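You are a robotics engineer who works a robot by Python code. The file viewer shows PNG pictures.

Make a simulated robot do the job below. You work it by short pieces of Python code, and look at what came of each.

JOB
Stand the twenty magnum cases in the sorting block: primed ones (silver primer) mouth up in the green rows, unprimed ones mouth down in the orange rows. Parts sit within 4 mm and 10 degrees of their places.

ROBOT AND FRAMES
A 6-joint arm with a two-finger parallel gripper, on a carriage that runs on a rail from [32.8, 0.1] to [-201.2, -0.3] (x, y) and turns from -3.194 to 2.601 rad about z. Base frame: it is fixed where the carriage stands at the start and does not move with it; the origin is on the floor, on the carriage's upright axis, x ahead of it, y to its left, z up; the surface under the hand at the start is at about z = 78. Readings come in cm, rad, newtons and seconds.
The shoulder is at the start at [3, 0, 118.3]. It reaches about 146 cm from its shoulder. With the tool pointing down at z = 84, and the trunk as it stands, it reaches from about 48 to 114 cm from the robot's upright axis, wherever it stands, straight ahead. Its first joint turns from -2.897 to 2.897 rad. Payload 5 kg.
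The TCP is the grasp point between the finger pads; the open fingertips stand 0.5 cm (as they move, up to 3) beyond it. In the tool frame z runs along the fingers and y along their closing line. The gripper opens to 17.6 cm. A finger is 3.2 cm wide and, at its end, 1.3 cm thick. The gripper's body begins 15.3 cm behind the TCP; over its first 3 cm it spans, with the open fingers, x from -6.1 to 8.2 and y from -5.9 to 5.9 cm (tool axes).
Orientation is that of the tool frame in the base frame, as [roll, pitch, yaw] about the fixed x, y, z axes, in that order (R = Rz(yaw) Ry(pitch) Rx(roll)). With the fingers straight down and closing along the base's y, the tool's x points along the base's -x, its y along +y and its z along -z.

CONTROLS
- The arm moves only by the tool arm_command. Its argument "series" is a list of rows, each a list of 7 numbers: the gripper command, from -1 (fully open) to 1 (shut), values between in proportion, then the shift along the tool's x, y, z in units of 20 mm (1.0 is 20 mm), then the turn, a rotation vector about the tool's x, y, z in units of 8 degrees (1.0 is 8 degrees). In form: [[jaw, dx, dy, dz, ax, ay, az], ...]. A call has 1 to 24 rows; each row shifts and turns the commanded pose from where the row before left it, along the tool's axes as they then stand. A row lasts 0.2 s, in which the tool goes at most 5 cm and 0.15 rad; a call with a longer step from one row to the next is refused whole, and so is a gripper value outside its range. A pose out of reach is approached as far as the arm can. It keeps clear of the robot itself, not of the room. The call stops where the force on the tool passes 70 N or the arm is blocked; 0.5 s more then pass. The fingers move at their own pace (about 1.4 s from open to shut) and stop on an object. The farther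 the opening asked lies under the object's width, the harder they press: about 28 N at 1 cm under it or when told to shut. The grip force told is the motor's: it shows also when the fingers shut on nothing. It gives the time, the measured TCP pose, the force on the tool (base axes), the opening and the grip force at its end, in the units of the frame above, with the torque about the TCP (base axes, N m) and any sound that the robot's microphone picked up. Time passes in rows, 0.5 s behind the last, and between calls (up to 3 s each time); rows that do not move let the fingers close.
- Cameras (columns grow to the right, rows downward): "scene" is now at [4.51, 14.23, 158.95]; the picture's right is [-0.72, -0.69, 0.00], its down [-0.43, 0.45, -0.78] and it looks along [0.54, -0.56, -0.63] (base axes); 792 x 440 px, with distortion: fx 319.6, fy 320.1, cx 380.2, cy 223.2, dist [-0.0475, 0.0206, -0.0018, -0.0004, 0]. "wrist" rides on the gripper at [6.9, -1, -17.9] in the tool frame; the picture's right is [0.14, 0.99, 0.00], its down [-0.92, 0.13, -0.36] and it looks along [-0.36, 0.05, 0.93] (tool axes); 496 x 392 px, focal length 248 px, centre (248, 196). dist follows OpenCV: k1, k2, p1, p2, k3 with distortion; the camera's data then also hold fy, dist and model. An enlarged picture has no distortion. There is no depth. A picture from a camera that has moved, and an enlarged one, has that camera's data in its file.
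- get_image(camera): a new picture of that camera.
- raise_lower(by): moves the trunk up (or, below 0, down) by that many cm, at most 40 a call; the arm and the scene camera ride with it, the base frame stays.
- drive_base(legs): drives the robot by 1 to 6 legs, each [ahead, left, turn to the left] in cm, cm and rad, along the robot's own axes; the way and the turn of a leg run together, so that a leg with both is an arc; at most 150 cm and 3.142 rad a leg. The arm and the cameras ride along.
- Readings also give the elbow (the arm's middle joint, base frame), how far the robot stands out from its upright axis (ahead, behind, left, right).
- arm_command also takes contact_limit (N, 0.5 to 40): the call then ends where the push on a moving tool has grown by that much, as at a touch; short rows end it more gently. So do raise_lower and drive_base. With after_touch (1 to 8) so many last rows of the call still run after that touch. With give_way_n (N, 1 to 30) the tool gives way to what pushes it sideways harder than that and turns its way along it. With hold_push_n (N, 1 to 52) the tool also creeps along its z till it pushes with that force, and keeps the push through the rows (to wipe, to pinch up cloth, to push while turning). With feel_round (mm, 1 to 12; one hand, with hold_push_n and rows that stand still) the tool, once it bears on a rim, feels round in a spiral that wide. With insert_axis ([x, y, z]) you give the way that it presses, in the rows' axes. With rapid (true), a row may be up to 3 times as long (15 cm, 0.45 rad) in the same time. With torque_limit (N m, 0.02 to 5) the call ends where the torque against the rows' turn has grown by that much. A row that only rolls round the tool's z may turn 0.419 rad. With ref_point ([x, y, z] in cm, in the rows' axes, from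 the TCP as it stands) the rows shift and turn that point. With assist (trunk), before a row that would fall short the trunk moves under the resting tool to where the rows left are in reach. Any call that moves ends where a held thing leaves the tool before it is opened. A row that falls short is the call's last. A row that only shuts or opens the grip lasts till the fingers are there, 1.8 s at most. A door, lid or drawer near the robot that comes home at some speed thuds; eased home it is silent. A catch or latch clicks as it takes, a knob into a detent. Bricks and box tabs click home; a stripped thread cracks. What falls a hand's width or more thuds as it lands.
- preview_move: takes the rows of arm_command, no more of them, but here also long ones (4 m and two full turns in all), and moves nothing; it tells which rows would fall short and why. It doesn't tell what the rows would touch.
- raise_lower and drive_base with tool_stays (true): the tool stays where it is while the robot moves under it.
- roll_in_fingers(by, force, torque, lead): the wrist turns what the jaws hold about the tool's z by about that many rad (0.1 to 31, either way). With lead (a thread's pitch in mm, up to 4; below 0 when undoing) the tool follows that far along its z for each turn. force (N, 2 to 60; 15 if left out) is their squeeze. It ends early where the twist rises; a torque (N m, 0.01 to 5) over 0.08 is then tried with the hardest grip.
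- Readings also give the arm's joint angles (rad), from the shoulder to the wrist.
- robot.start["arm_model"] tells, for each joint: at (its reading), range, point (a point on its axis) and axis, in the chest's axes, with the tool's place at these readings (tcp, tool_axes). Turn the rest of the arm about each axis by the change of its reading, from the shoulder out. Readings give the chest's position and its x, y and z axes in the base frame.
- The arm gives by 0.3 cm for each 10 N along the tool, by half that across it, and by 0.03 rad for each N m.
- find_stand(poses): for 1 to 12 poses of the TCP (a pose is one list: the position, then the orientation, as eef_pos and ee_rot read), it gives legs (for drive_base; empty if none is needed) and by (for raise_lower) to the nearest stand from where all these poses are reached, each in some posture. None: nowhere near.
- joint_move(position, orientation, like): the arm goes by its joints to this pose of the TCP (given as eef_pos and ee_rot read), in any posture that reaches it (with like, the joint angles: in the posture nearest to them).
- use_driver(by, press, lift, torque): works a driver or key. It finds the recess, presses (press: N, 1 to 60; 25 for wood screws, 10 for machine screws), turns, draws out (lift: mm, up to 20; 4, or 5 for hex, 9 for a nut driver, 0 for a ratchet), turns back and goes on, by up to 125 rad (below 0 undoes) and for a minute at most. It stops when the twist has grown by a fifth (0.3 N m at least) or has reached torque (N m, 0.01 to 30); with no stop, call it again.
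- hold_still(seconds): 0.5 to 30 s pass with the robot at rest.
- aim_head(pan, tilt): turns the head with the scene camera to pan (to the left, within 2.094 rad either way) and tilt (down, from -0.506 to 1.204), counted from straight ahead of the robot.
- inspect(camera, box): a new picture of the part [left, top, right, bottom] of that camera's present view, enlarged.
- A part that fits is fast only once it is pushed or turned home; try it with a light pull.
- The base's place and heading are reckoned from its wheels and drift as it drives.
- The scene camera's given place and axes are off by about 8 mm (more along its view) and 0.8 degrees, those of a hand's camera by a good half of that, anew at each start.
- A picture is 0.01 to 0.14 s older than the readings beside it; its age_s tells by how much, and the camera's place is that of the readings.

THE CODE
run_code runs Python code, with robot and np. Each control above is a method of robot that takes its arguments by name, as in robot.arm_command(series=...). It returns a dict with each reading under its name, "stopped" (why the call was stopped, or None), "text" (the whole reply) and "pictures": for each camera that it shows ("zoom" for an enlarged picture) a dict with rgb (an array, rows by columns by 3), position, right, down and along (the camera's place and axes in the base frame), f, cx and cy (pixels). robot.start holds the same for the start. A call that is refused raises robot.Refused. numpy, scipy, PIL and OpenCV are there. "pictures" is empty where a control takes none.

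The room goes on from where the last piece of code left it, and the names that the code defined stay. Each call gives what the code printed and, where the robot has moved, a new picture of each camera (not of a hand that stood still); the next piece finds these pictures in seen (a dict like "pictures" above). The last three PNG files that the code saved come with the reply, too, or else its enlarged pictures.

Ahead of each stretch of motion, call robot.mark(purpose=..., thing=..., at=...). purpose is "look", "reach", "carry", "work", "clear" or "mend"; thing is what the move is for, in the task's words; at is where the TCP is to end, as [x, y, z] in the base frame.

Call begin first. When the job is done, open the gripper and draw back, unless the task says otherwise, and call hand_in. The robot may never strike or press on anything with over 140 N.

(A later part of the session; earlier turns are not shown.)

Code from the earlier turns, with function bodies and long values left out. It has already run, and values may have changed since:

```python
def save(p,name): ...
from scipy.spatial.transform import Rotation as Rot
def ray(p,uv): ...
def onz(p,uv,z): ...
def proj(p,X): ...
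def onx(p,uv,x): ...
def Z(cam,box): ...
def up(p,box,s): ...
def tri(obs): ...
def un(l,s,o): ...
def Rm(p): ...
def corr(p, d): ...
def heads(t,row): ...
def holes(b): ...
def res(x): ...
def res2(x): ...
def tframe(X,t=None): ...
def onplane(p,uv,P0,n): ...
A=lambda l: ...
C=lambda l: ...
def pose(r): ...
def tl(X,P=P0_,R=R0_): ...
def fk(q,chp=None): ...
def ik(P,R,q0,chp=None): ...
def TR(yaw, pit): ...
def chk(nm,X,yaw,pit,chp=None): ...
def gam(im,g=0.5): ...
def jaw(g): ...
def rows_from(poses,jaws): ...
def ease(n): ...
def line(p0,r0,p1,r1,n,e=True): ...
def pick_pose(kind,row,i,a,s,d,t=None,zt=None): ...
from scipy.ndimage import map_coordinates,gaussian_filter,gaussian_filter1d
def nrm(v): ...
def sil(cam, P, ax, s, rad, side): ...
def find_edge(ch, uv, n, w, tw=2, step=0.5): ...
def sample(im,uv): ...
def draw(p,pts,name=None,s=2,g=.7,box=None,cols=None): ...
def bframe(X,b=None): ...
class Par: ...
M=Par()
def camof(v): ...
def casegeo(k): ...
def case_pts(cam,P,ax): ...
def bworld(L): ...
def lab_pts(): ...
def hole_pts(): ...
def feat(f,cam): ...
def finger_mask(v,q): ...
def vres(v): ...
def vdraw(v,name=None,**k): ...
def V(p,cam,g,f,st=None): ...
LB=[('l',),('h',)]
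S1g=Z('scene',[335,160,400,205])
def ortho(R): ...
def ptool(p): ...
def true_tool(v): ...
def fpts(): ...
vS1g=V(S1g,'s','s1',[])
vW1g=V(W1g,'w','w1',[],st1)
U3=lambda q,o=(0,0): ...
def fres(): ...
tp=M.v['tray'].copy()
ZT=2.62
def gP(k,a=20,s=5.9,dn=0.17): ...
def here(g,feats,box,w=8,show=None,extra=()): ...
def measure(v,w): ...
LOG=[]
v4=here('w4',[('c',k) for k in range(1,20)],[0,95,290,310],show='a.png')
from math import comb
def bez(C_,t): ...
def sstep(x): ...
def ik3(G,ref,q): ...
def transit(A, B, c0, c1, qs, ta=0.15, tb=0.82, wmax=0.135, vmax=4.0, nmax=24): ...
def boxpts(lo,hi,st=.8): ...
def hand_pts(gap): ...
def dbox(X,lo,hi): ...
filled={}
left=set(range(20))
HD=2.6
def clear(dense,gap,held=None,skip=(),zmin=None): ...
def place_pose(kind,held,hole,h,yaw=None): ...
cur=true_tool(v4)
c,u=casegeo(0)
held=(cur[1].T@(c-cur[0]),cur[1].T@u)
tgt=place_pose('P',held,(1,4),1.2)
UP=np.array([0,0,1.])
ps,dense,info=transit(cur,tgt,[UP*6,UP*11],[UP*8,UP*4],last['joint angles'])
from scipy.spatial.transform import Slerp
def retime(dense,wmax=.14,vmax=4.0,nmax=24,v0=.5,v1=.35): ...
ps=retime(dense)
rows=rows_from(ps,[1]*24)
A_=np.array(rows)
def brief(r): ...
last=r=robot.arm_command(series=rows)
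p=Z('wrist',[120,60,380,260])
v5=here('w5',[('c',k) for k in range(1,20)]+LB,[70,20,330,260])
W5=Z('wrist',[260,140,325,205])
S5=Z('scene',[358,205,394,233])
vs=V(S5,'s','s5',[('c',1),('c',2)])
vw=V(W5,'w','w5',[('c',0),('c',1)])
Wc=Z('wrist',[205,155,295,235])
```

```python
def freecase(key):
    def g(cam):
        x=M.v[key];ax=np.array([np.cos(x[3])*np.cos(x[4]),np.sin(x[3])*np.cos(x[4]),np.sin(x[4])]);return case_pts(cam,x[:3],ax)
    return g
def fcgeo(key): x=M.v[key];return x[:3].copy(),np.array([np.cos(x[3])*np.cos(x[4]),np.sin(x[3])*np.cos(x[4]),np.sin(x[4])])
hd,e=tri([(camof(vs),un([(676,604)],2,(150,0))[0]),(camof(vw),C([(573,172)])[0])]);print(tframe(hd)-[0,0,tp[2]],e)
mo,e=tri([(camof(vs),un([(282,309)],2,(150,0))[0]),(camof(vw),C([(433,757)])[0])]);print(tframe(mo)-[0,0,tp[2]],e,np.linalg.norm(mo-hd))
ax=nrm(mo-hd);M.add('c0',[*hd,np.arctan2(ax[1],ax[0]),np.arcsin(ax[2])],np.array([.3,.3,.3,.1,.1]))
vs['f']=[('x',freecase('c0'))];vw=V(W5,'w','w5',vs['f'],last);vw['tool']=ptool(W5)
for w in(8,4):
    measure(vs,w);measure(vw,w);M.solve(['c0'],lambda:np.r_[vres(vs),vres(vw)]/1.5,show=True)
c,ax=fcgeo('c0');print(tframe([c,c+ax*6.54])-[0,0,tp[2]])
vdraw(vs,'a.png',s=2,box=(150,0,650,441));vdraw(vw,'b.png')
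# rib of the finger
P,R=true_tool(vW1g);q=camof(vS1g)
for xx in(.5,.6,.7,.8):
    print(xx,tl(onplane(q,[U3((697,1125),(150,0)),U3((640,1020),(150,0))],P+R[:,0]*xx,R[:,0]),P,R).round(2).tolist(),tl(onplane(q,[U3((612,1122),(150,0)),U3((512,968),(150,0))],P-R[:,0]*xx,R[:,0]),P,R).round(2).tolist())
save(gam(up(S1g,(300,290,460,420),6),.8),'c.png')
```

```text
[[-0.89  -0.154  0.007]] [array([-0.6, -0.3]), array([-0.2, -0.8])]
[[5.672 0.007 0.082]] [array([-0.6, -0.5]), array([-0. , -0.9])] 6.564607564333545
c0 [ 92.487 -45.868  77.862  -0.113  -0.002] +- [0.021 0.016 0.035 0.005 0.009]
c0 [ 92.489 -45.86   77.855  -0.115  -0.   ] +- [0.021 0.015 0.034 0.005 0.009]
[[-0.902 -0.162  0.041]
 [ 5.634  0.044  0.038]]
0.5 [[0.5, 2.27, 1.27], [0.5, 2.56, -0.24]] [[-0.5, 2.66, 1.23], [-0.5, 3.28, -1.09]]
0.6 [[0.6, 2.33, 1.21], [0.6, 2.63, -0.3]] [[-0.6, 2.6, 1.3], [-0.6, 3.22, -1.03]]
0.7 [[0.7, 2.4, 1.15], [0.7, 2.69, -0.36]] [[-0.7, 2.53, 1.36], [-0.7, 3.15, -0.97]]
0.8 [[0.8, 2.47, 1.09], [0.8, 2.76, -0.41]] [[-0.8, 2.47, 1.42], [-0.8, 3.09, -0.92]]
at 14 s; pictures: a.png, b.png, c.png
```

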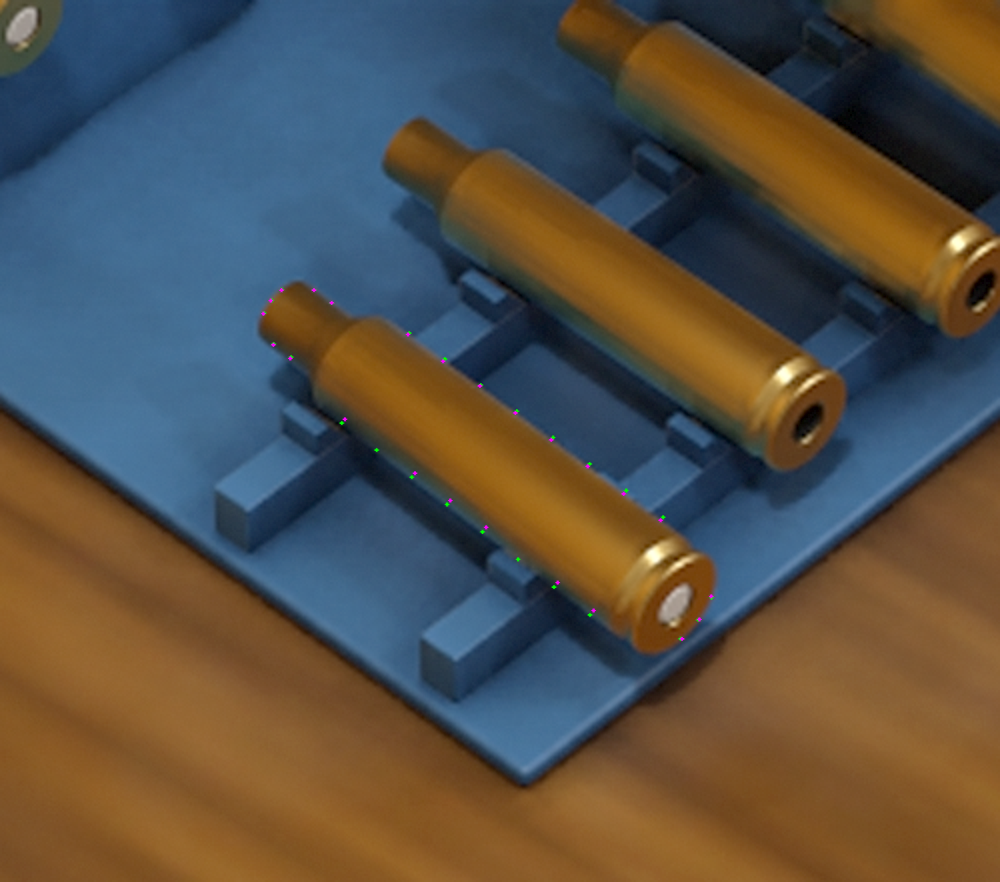

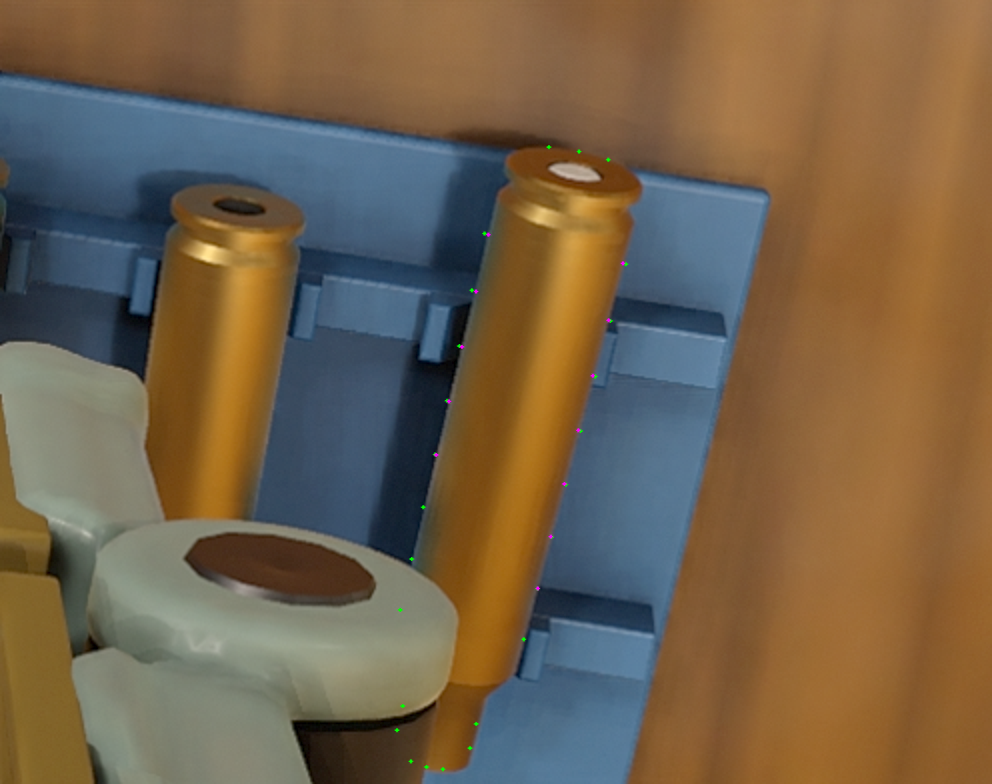

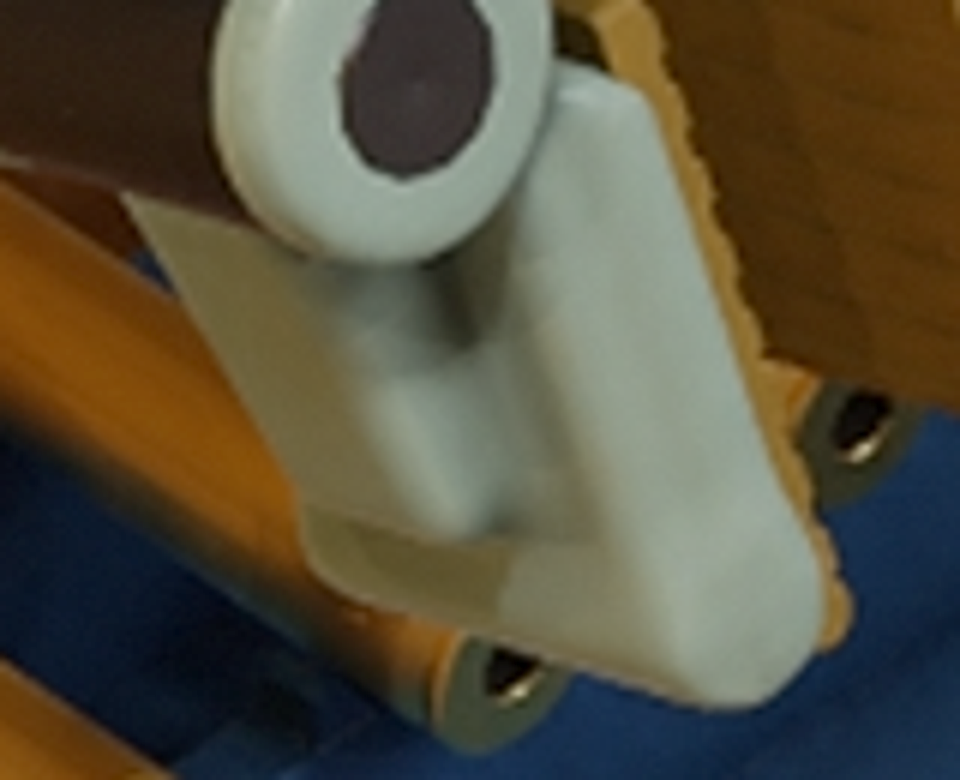

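```python
def grasp_at(kind,c,ax,a,s,d):
    # s: place of the finger's low corner along the case from its head, d: its depth under the axis
    R=TR(np.arctan2(ax[1],ax[0]),-a if kind=='P' else a);X=c+ax*s-[0,0,d]
    return X-R@np.array([-1.6 if kind=='P' else 1.6,0,ZT]),R
c,ax=fcgeo('c0');Pg,Rg=grasp_at('P',c,ax,20,3.75+.9,1.0)
left.add(0)
print(clear([(Pg,Rg)],1.7,skip=[0]))
cur=true_tool(v5);tgt=(Pg+[0,0,2.1],Rg)
ps,dense,info=transit(cur,tgt,[],[UP*4,UP*2],last['joint angles'],ta=0.0,tb=.75);ps=retime(dense);print(info,len(ps)-1,clear(dense,1.7)[:3])
robot.mark(purpose='mend',thing='primed magnum case that slipped back on the rack',at=list(map(float,Pg)))
last=r=robot.arm_command(series=rows_from(ps,[jaw(1.7)]*24));brief(r)
def loc(g,feats,box,ref=None,show=None,w=10):
    v=here(g,feats,box,w=w,show=show);P,R=true_tool(v)
    if ref is not None:
        e=P+R@[0,0,ZT]-ref[0]-ref[1]@[0,0,ZT];er=Rot.from_matrix(R@ref[1].T).as_rotvec();print('  tip err',e.round(3),'lateral %.3f'%(e@ref[1][:,1]),'rot',er.round(4))
        LOG.append((g,ref,(P,R),last['joint angles'],last['eef_pos'],last['ee_rot']))
    return v
v6=loc('w6',[('c',k) for k in range(1,20)],[0,95,290,310],tgt,'a.png')
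p=Z('wrist',[200,110,300,210]);save(gam(up(p,(0,0,496,392),2),.7),'b.png')
```

```text
[(-0.01, 'fing', 'c1', 0), (0.12, 'fing', 'rails0', 0), (0.64, 'fing', 'desk', 0), (2.47, 'fing', 'c2', 0), (4.56, 'fing', 'c10', 0), (4.6, 'fing', 'c11', 0), (4.99, 'fing', 'c12', 0)]
{'T': np.float64(7.1), 'qa': array([-0.05,  0.75,  0.  ,  1.96, -0.25,  0.26, -0.3 ]), 'qb': array([-0.15,  0.99,  0.  ,  1.52, -0.17,  0.96, -0.31])} 8 [(0.73, 'fing', 'c0', 80), (0.75, 'fing', 'c1', 80), (1.48, 'fing', 'rails0', 80)]
15.9 pos [96.53, -46.23, 81.47] F [-0.8, 0.2, -1.2] gap 1.67 0.1 stop: None q [-0.157, 1.018, 0.0, 1.508, -0.185, 0.949, -0.295] chest [29.9, 0.13, 118.32] {}
w6 n 186 rms 0.75 [-0.002 -0.071 -0.127  0.001 -0.    -0.001]
  tip err [ 0.097  0.073 -0.216] lateral 0.084 rot [-0.002  0.008  0.003]
at 16 s; pictures: scene, wrist, a.png, b.png
```

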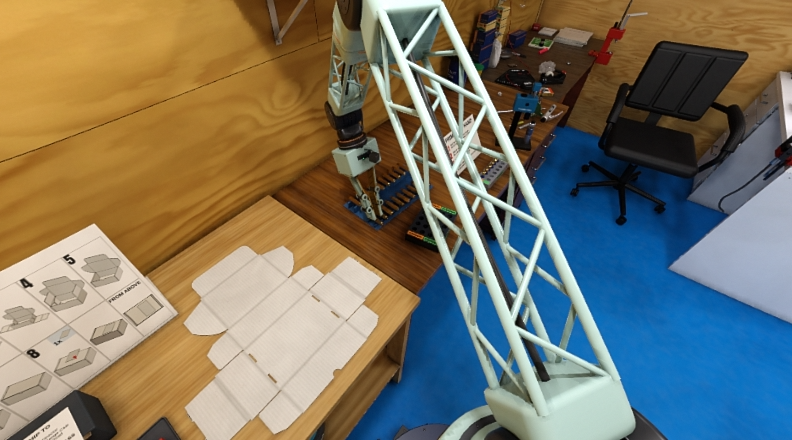

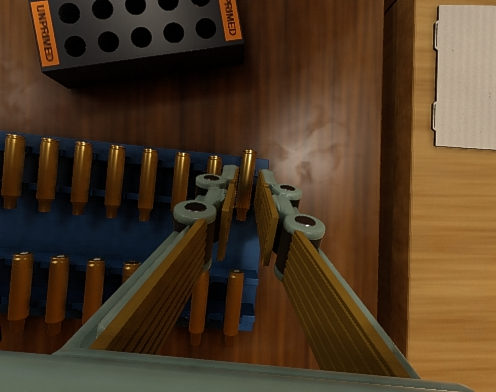

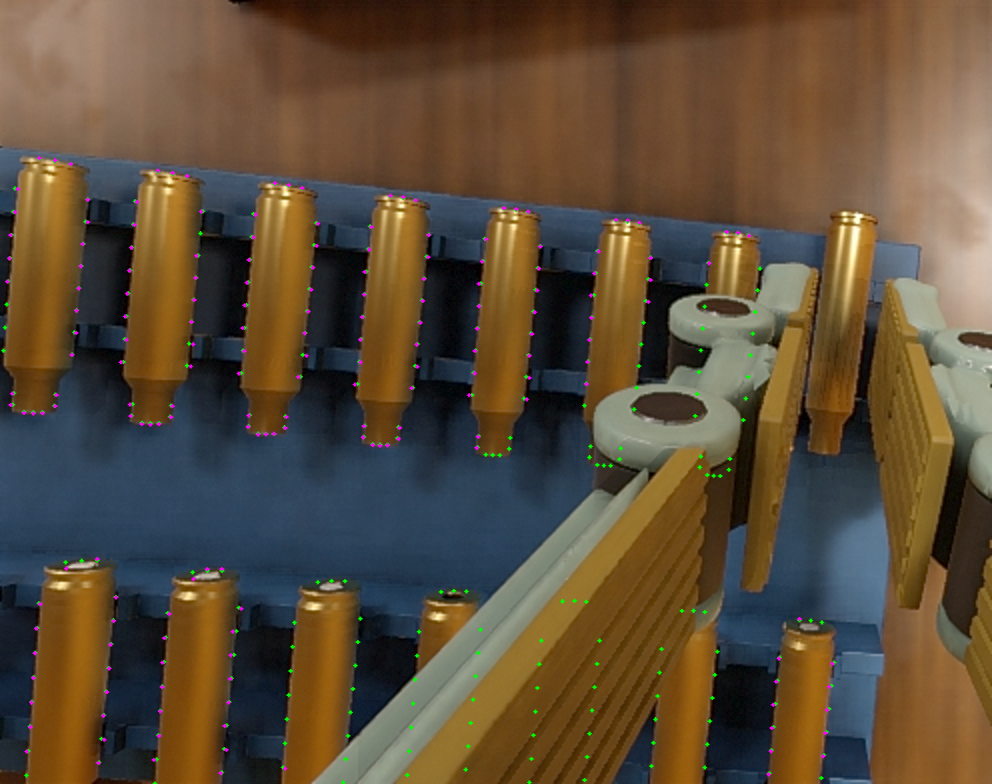

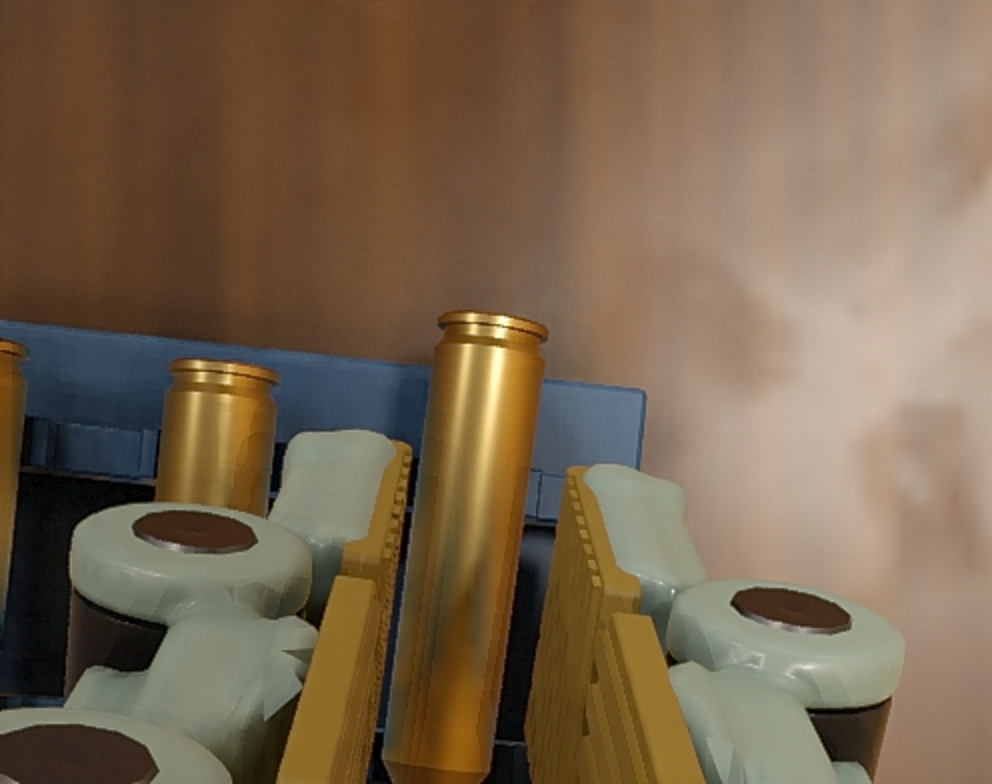

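```python
TIP=lambda: np.array([0,0,ZT])
def down_to(cur,goal,g,limit=4,fr=(.3,.62,.87,1.),ref=None):
    ref=TIP() if ref is None else ref
    d=goal[0]+goal[1]@ref-cur[0]-cur[1]@ref
    ps=[cur]+[(cur[0]+np.r_[d[:2]*min(1,f/fr[0]),d[2]*f],cur[1]) for f in fr]
    return robot.arm_command(series=rows_from(ps,[g]*len(fr)),contact_limit=limit)
last=r=down_to(true_tool(v6),(Pg,Rg),jaw(1.7));brief(r)
v7=loc('w7',[('c',k) for k in range(1,20)],[0,95,290,310],(Pg,Rg))
P,R=true_tool(v7);print('corner',tframe(P+R@[-1.6,0,ZT])-[0,0,tp[2]])
p=Z('wrist',[200,130,300,230]);save(gam(up(p,(0,0,496,392),2),.7),'b.png')
S3=Z('scene',[355,195,395,228]);save(gam(S3['rgb'],.7),'c.png')
```

```text
17.1 pos [96.28, -46.07, 79.77] F [-0.1, 0.2, 0.3] gap 1.67 0.0 stop: None q [-0.155, 1.037, 0.0, 1.511, -0.187, 0.925, -0.291] chest [29.91, 0.11, 118.32] {}
w7 n 160 rms 0.73 [ 0.016 -0.119 -0.092 -0.    -0.     0.001]
  tip err [-0.067  0.072  0.09 ] lateral 0.063 rot [-0.003  0.009  0.003]
corner [[ 3.667 -0.085 -0.884]]
at 17 s; pictures: scene, wrist, b.png, c.png
```

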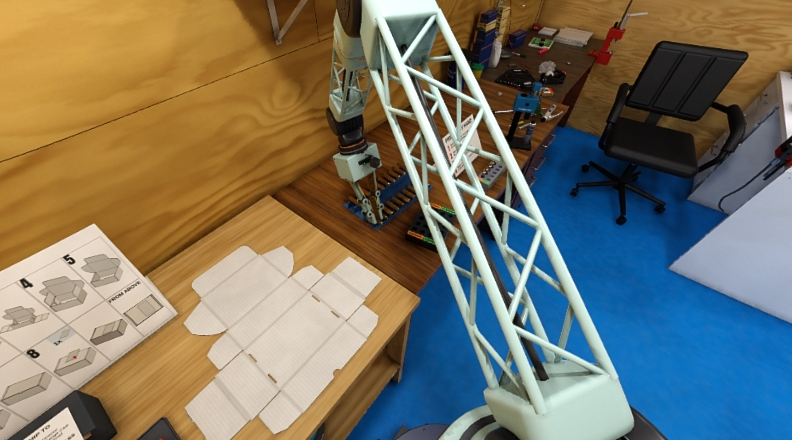

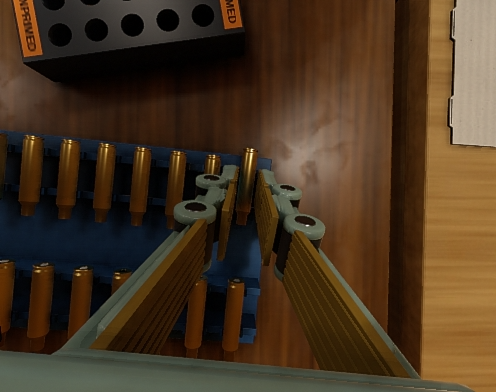

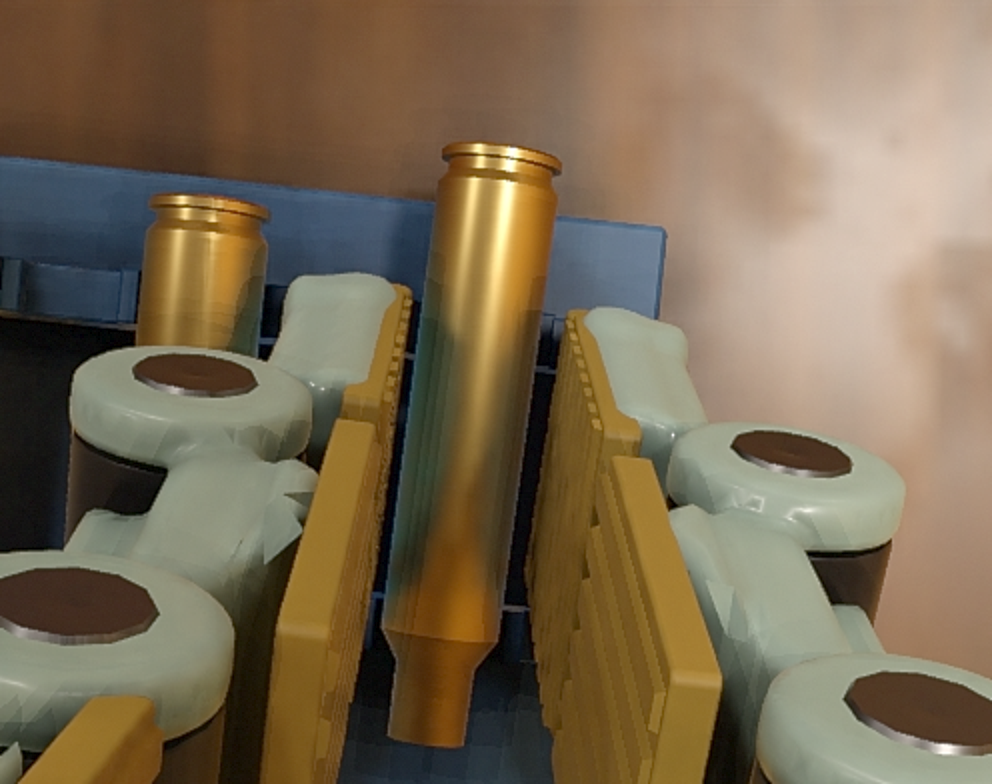

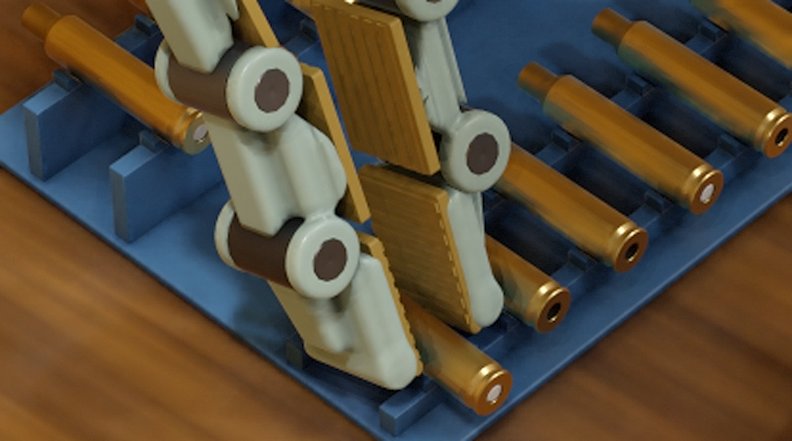

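```python
last=r=robot.arm_command(series=[[1,0,0,0,0,0,0]]);brief(r)
Wa=Z('wrist',[200,130,300,230])
cur=true_tool(v7);c,ax=fcgeo('c0');held=(cur[1].T@(c-cur[0]),cur[1].T@ax);print(held)
robot.mark(purpose='carry',thing='primed magnum case',at=list(map(float,place_pose('P',held,(1,4),-1.4)[0])))
last=r=robot.arm_command(series=rows_from([cur,(cur[0]+UP*.5,cur[1]),(cur[0]+UP*1.4,cur[1]),(cur[0]+UP*2,cur[1])],[1]*3));brief(r)
Wb=Z('wrist',[200,130,300,230]);save(gam(np.hstack([up(Wa,(0,0,496,392),2),up(Wb,(0,0,496,392),2)]),.7),'b.png')
v8=loc('w8',[('c',k) for k in range(1,20)],[0,95,290,310],(cur[0]+UP*2,cur[1]))
S3=Z('scene',[355,190,395,223]);save(gam(S3['rgb'],.7),'c.png')
```

```text
17.6 pos [96.27, -46.07, 79.79] F [1.2, -0.1, -0.3] gap 1.31 27.7 stop: None q [-0.154, 1.037, 0.0, 1.513, -0.183, 0.923, -0.295] chest [29.91, 0.12, 118.32] {}
(array([ 3.005, -0.054,  3.354]), array([-0.937, -0.003, -0.35 ]))
18.7 pos [96.26, -46.37, 81.9] F [-0.5, 0.0, -0.5] gap 1.31 27.9 stop: None q [-0.152, 1.011, 0.0, 1.515, -0.182, 0.944, -0.302] chest [29.9, 0.11, 118.32] {}
w8 n 189 rms 0.77 [ 0.021 -0.055 -0.125  0.    -0.    -0.001]
  tip err [ 0.009 -0.165  0.144] lateral -0.164 rot [ 0.003 -0.005 -0.   ]
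at 19 s; pictures: scene, wrist, b.png, c.png
```

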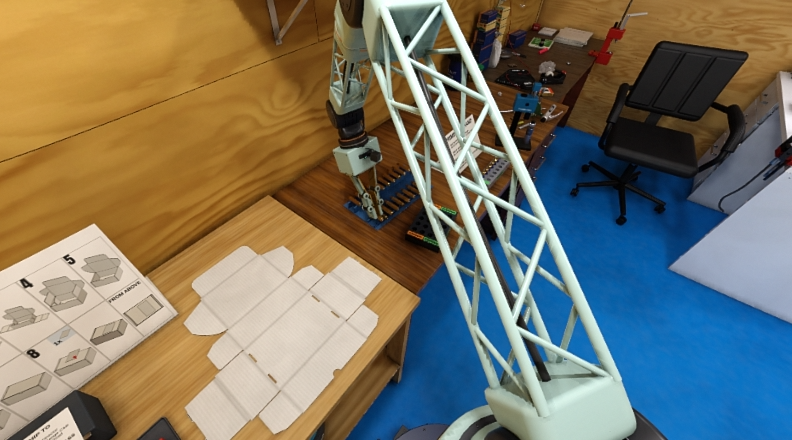

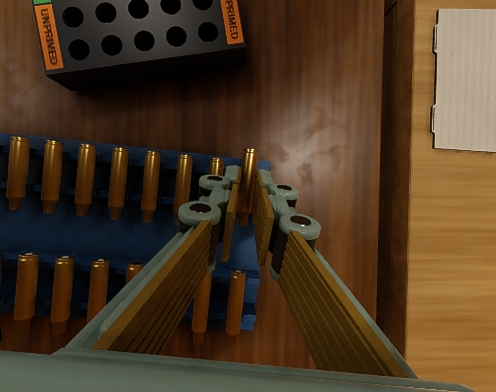

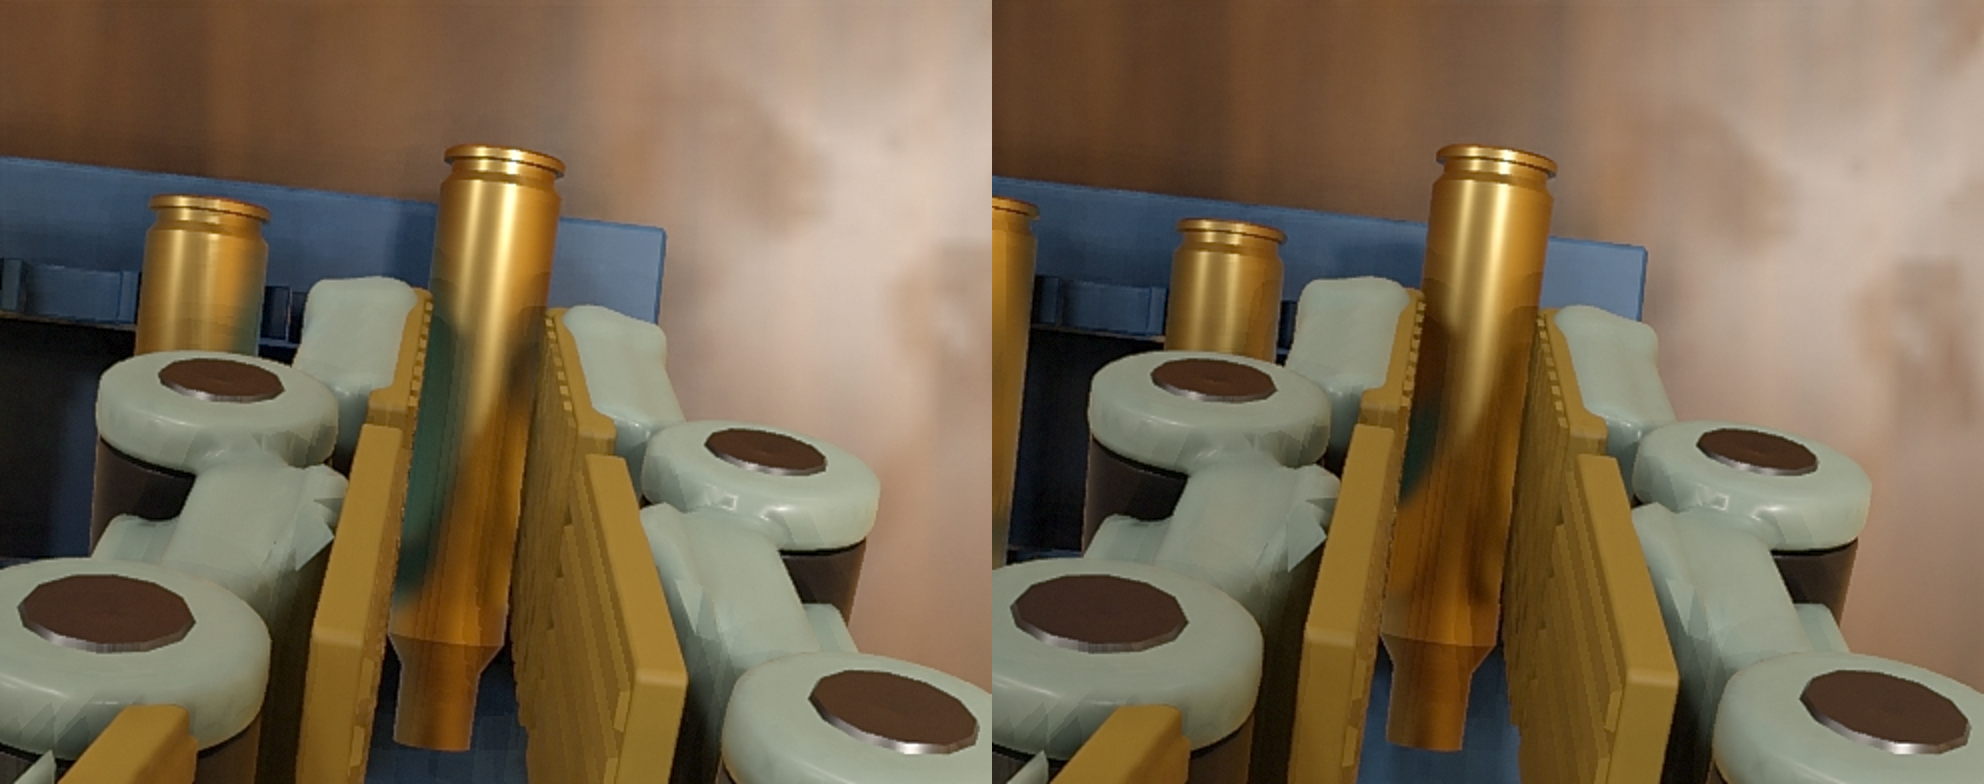

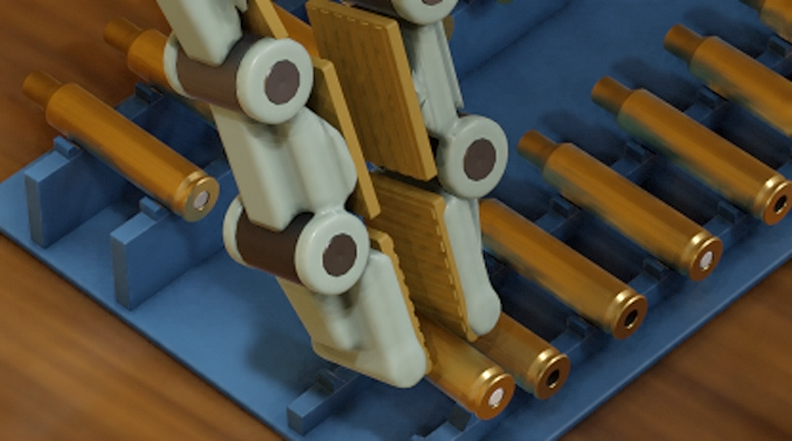

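```python
left.discard(0)
held=(held[0]*[1,0,1],nrm(held[1]*[1,0,1]))
cur=true_tool(v8);tgt=place_pose('P',held,(1,4),1.2)
ps,dense,info=transit(cur,tgt,[UP*4,UP*8],[UP*7,UP*4],last['joint angles'],ta=.05);ps=retime(dense,v1=.2);print(info,len(ps)-1,clear(dense,1.32,held)[:4])
rows=rows_from(ps,[1]*24);print(robot.preview_move(series=rows)['text'])
last=r=robot.arm_command(series=rows);brief(r)
p=Z('wrist',[120,60,380,260]);print(ptool(p)[0],tgt[0],Rot.from_matrix(ptool(p)[1]@tgt[1].T).as_rotvec());save(gam(up(p,(0,0,496,392),2),.6),'a.png')
S5=Z('scene',[395,190,475,260]);save(gam(S5['rgb'],.7),'b.png')
```

```text
{'T': np.float64(17.2), 'qa': array([-0.15,  1.  ,  0.  ,  1.51, -0.18,  0.96, -0.31]), 'qb': array([ 0.42,  1.1 ,  0.  ,  2.46, -0.48, -1.58, -0.2 ])} 18 [(0.91, 'fing', 'c1', 0), (1.2, 'case', 'block', 80), (1.62, 'fing', 'rails0', 0), (1.79, 'case', 'rails0', 0)]
every row is in reach
20.6 pos [92.11, -48.64, 87.72] F [-1.3, -0.4, 1.4] gap 0.02 21.5 stop: stopped in row 7: the held thing left the tool; the commanded pose is now the measured one q [-0.059, 0.761, 0.0, 2.0, -0.295, 0.199, -0.243] chest [29.94, 0.07, 118.34] {}
[ 92.205 -48.656  87.738] [ 76.961 -60.782  84.439] [0.262 1.058 0.358]
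at 21 s; pictures: scene, wrist, a.png, b.png
```

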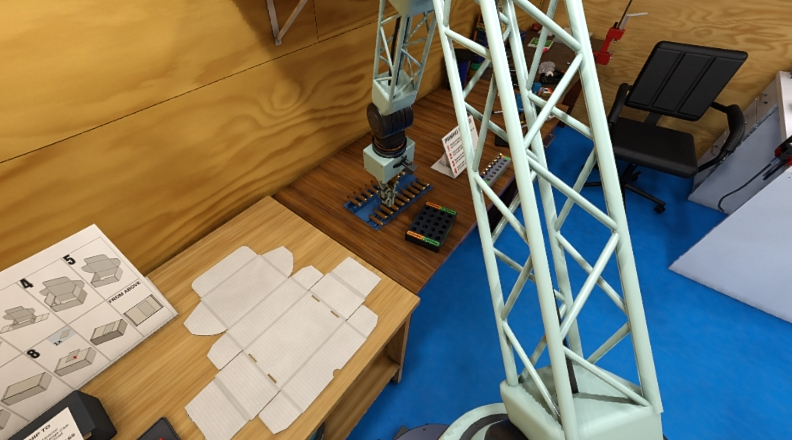

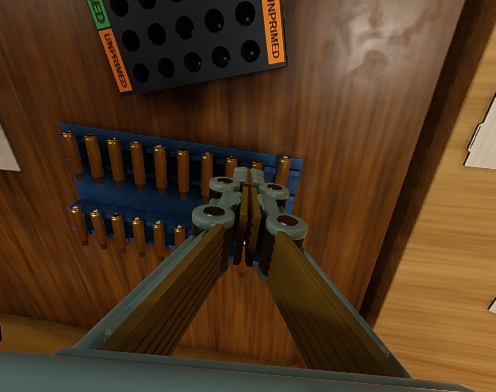

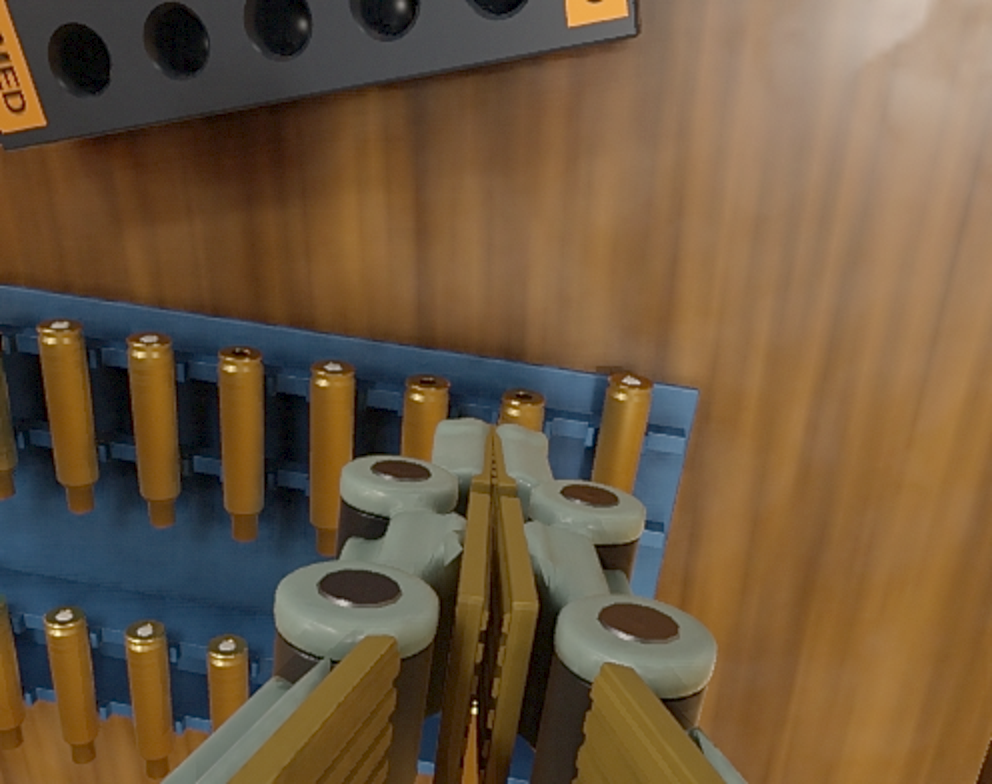

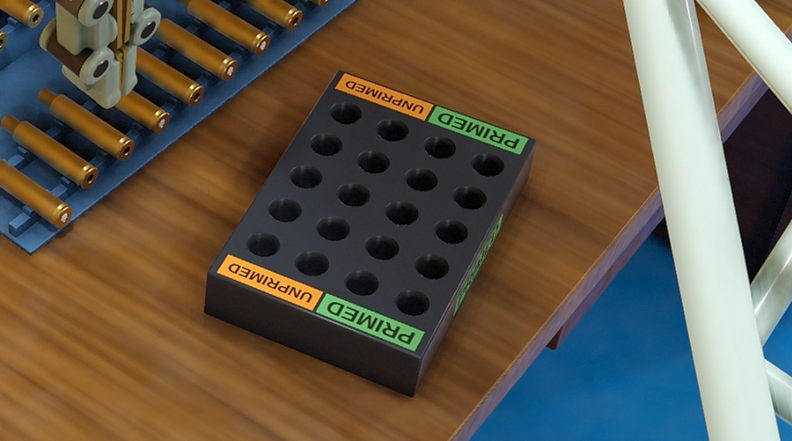

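```python
print(np.array(rows).round(2)[:9]);print(np.array([p+R@[0,0,ZT] for p,R in ps]).round(2)[:9]);print(r['text'])
v9=here('w9',[('c',k) for k in range(1,20)]+LB,[50,20,330,260])
W5=Z('wrist',[250,140,315,205]);S5=Z('scene',[358,205,394,233])
vs=V(S5,'s','s9',[('c',1),('c',2)]);measure(vs,4);M.solve(['s9'],lambda:vres(vs)/1.5)
vs['f']=[('x',freecase('c0'))];vw=V(W5,'w','w9',vs['f'],last);vw['tool']=ptool(W5);vw['m']=[];vs['m']=[]
vdraw(vs,'a.png',s=2,box=(150,0,650,441));vdraw(vw,'b.png')
```

```text
[[ 1.    0.17 -0.01 -0.44  0.   -0.   -0.  ]
 [ 1.    0.35 -0.08 -0.59  0.1  -0.25 -0.01]
 [ 1.    0.34 -0.09 -0.3   0.24 -0.67 -0.02]
 [ 1.    0.53 -0.27 -0.4   0.3  -0.92  0.01]
 [ 1.    0.66 -0.5  -0.42  0.25 -0.95  0.08]
 [ 1.    0.7  -0.64 -0.37  0.22 -0.95  0.16]
 [ 1.    0.72 -0.76 -0.35  0.2  -0.93  0.24]
 [ 1.    0.72 -0.85 -0.34  0.19 -0.91  0.32]
 [ 1.    0.69 -0.92 -0.32  0.19 -0.88  0.39]]
[[ 95.56 -46.32  79.63]
 [ 95.54 -46.33  80.57]
 [ 95.35 -46.51  81.89]
 [ 95.1  -46.75  82.62]
 [ 94.53 -47.3   83.61]
 [ 93.56 -48.23  84.66]
 [ 92.36 -49.38  85.55]
 [ 90.96 -50.71  86.3 ]
 [ 89.43 -52.18  86.91]]
time_s: 20.6
eef_pos: [92.11, -48.64, 87.72]
ee_rot: [-2.995, 0.136, 3.041]
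ft_force: [-1.3, -0.4, 1.4]
torque: [0.16, -0.26, 0.04]
finger_gap: 0.02
grasp_force: 21.5
joint angles: [-0.059, 0.761, 0.0, 2.0, -0.295, 0.199, -0.243]
elbow: [70.98, -30.55, 162.32]
joints allow a turn about the tool's z of: [3.142, -2.793]
trunk travel left (down, up): [-15.0, 20.0]
robot x, y, heading: [29.52, 0.18, -0.7]
stands out: [82.3, 203.1, 34.5, 173.9]
chest position: [29.94, 0.07, 118.34]
chest axes: [[0.7664, -0.6424, 0.0009], [0.6424, 0.7664, 0.0007], [-0.0012, 0.0, 1.0]]
head pan, tilt: [-0.201, 0.85]
stopped in row 7: the held thing left the tool; the commanded pose is now the measured one
w9 n 351 rms 0.61 [-0.018  0.151 -0.059 -0.001 -0.001  0.   ]
at 21 s; pictures: a.png, b.png
```

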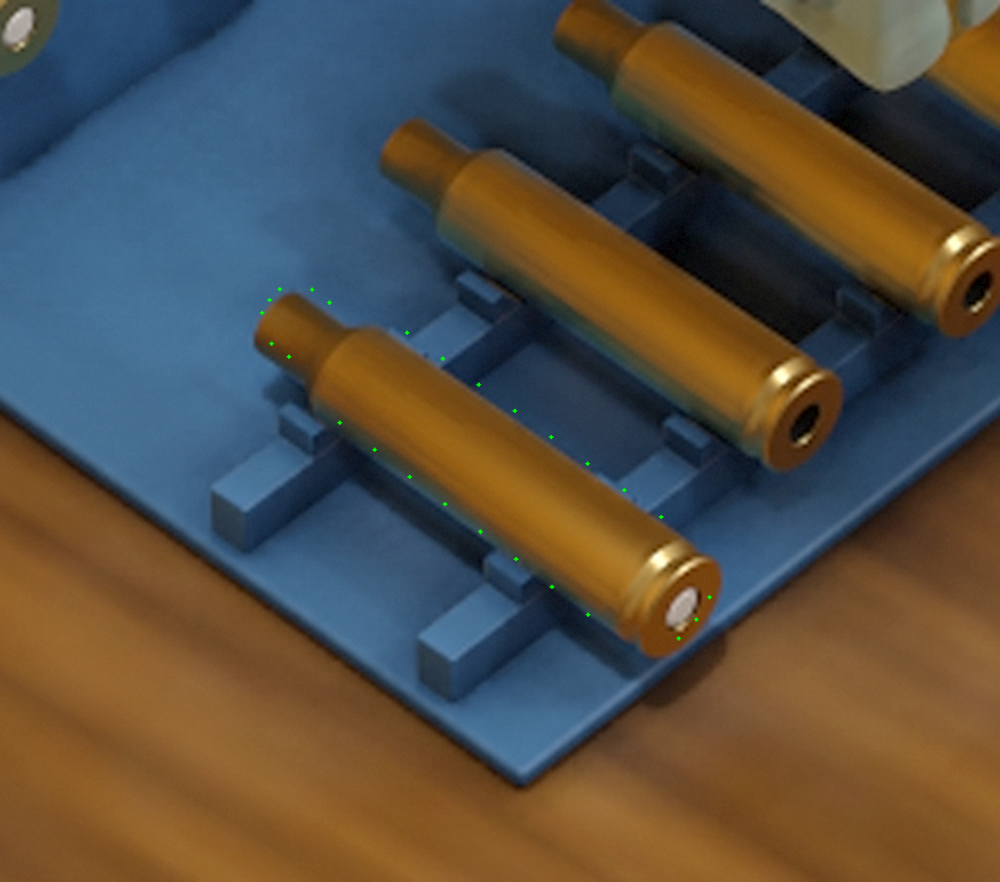

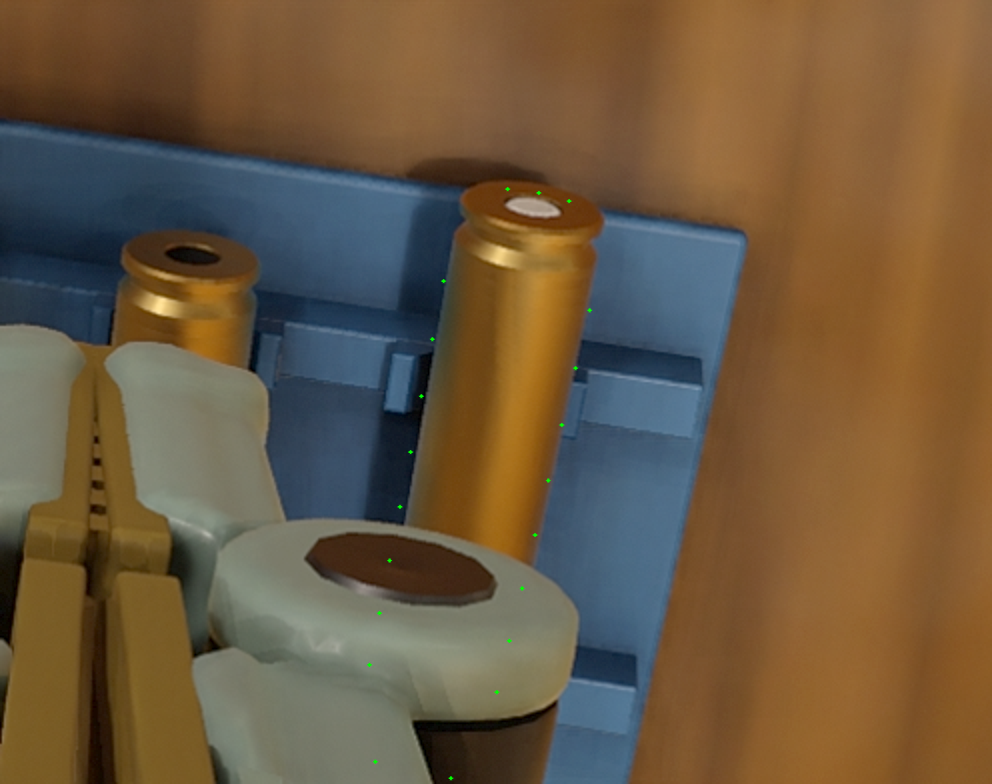

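```python
hd,e=tri([(camof(vs),un([(682,608)],2,(150,0))[0]),(camof(vw),C([(533,206)])[0])]);print(tframe(hd)-[0,0,tp[2]],e)
M.add('c0',[*hd,tp[4]+.01,0],np.array([.2,.2,.05,.05,.01]));M.v['c0'][2]=M.pr['c0'][0][2]=tp[2]+.02
for w in(10,4):
    measure(vs,w);measure(vw,w);M.solve(['c0'],lambda:np.r_[vres(vs),vres(vw)]/1.5)
c,ax=fcgeo('c0');print(tframe([c,c+ax*6.54])-[0,0,tp[2]])
s0=-tframe(c)[0,0]
Pg,Rg=grasp_at('P',c,ax,22,3.72+s0,1.05);left.add(0)
print(clear([(Pg,Rg)],1.7,skip=[0])[:3])
cur=true_tool(v9);tgt=(Pg+[0,0,2.1],Rg)
ps,dense,info=transit(cur,tgt,[],[UP*4,UP*2],last['joint angles'],ta=0.0,tb=.75);ps=retime(dense,v1=.2);print(info,len(ps)-1,clear(dense,1.7)[:3])
robot.mark(purpose='mend',thing='primed magnum case that slipped back on the rack',at=list(map(float,Pg)))
last=r=robot.arm_command(series=rows_from(ps,[jaw(1.7)]*24));brief(r)
v6=loc('w10',[('c',k) for k in range(1,20)],[0,95,290,310],tgt)
last=r=down_to(true_tool(v6),(Pg+[0.05,-.08,-.09],Rg),jaw(1.7));brief(r)
v7=loc('w11',[('c',k) for k in range(1,20)],[0,95,290,310],(Pg,Rg))
P,R=true_tool(v7);print('corner',tframe(P+R@[-1.6,0,ZT])-[0,0,tp[2]])
p=Z('wrist',[200,130,300,230]);save(gam(up(p,(0,0,496,392),2),.7),'b.png')
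S3=Z('scene',[355,195,395,228]);save(gam(S3['rgb'],.7),'c.png')
```

```text
[[-0.997 -0.137  0.004]] [array([-0.7, -0.4]), array([-0.2, -0.9])]
[[-1.007 -0.13   0.031]
 [ 5.533 -0.113  0.035]]
[(-0.04, 'fing', 'c1', 0), (0.17, 'fing', 'rails0', 0), (0.58, 'fing', 'desk', 0)]
{'T': np.float64(7.0), 'qa': array([-0.06,  0.76,  0.  ,  2.  , -0.28,  0.2 , -0.26]), 'qb': array([-0.16,  1.01,  0.  ,  1.49, -0.19,  1.  , -0.31])} 8 [(0.63, 'fing', 'c0', 80), (0.77, 'fing', 'c1', 80), (1.45, 'fing', 'rails0', 80)]
22.7 pos [96.52, -46.23, 81.6] F [0.3, -0.2, -0.4] gap 1.69 0.0 stop: None q [-0.164, 1.028, 0.0, 1.492, -0.202, 0.981, -0.302] chest [29.94, 0.14, 118.21] {}
w10 n 186 rms 0.82 [-0.046 -0.05  -0.055  0.    -0.001 -0.   ]
  tip err [-0.088 -0.014 -0.176] lateral -0.022 rot [-0.004  0.003  0.   ]
23.9 pos [96.7, -46.12, 79.69] F [-2.5, 0.1, 2.6] gap 1.69 0.0 stop: None q [-0.166, 1.054, 0.0, 1.478, -0.204, 0.97, -0.297] chest [29.92, 0.15, 118.21] {}
w11 n 164 rms 0.92 [ 0.029 -0.041  0.079 -0.     0.    -0.001]
  tip err [ 0.167 -0.01   0.043] lateral 0.004 rot [-0.007  0.005 -0.   ]
corner [[ 3.885 -0.117 -0.979]]
at 24 s; pictures: scene, wrist, b.png, c.png
```

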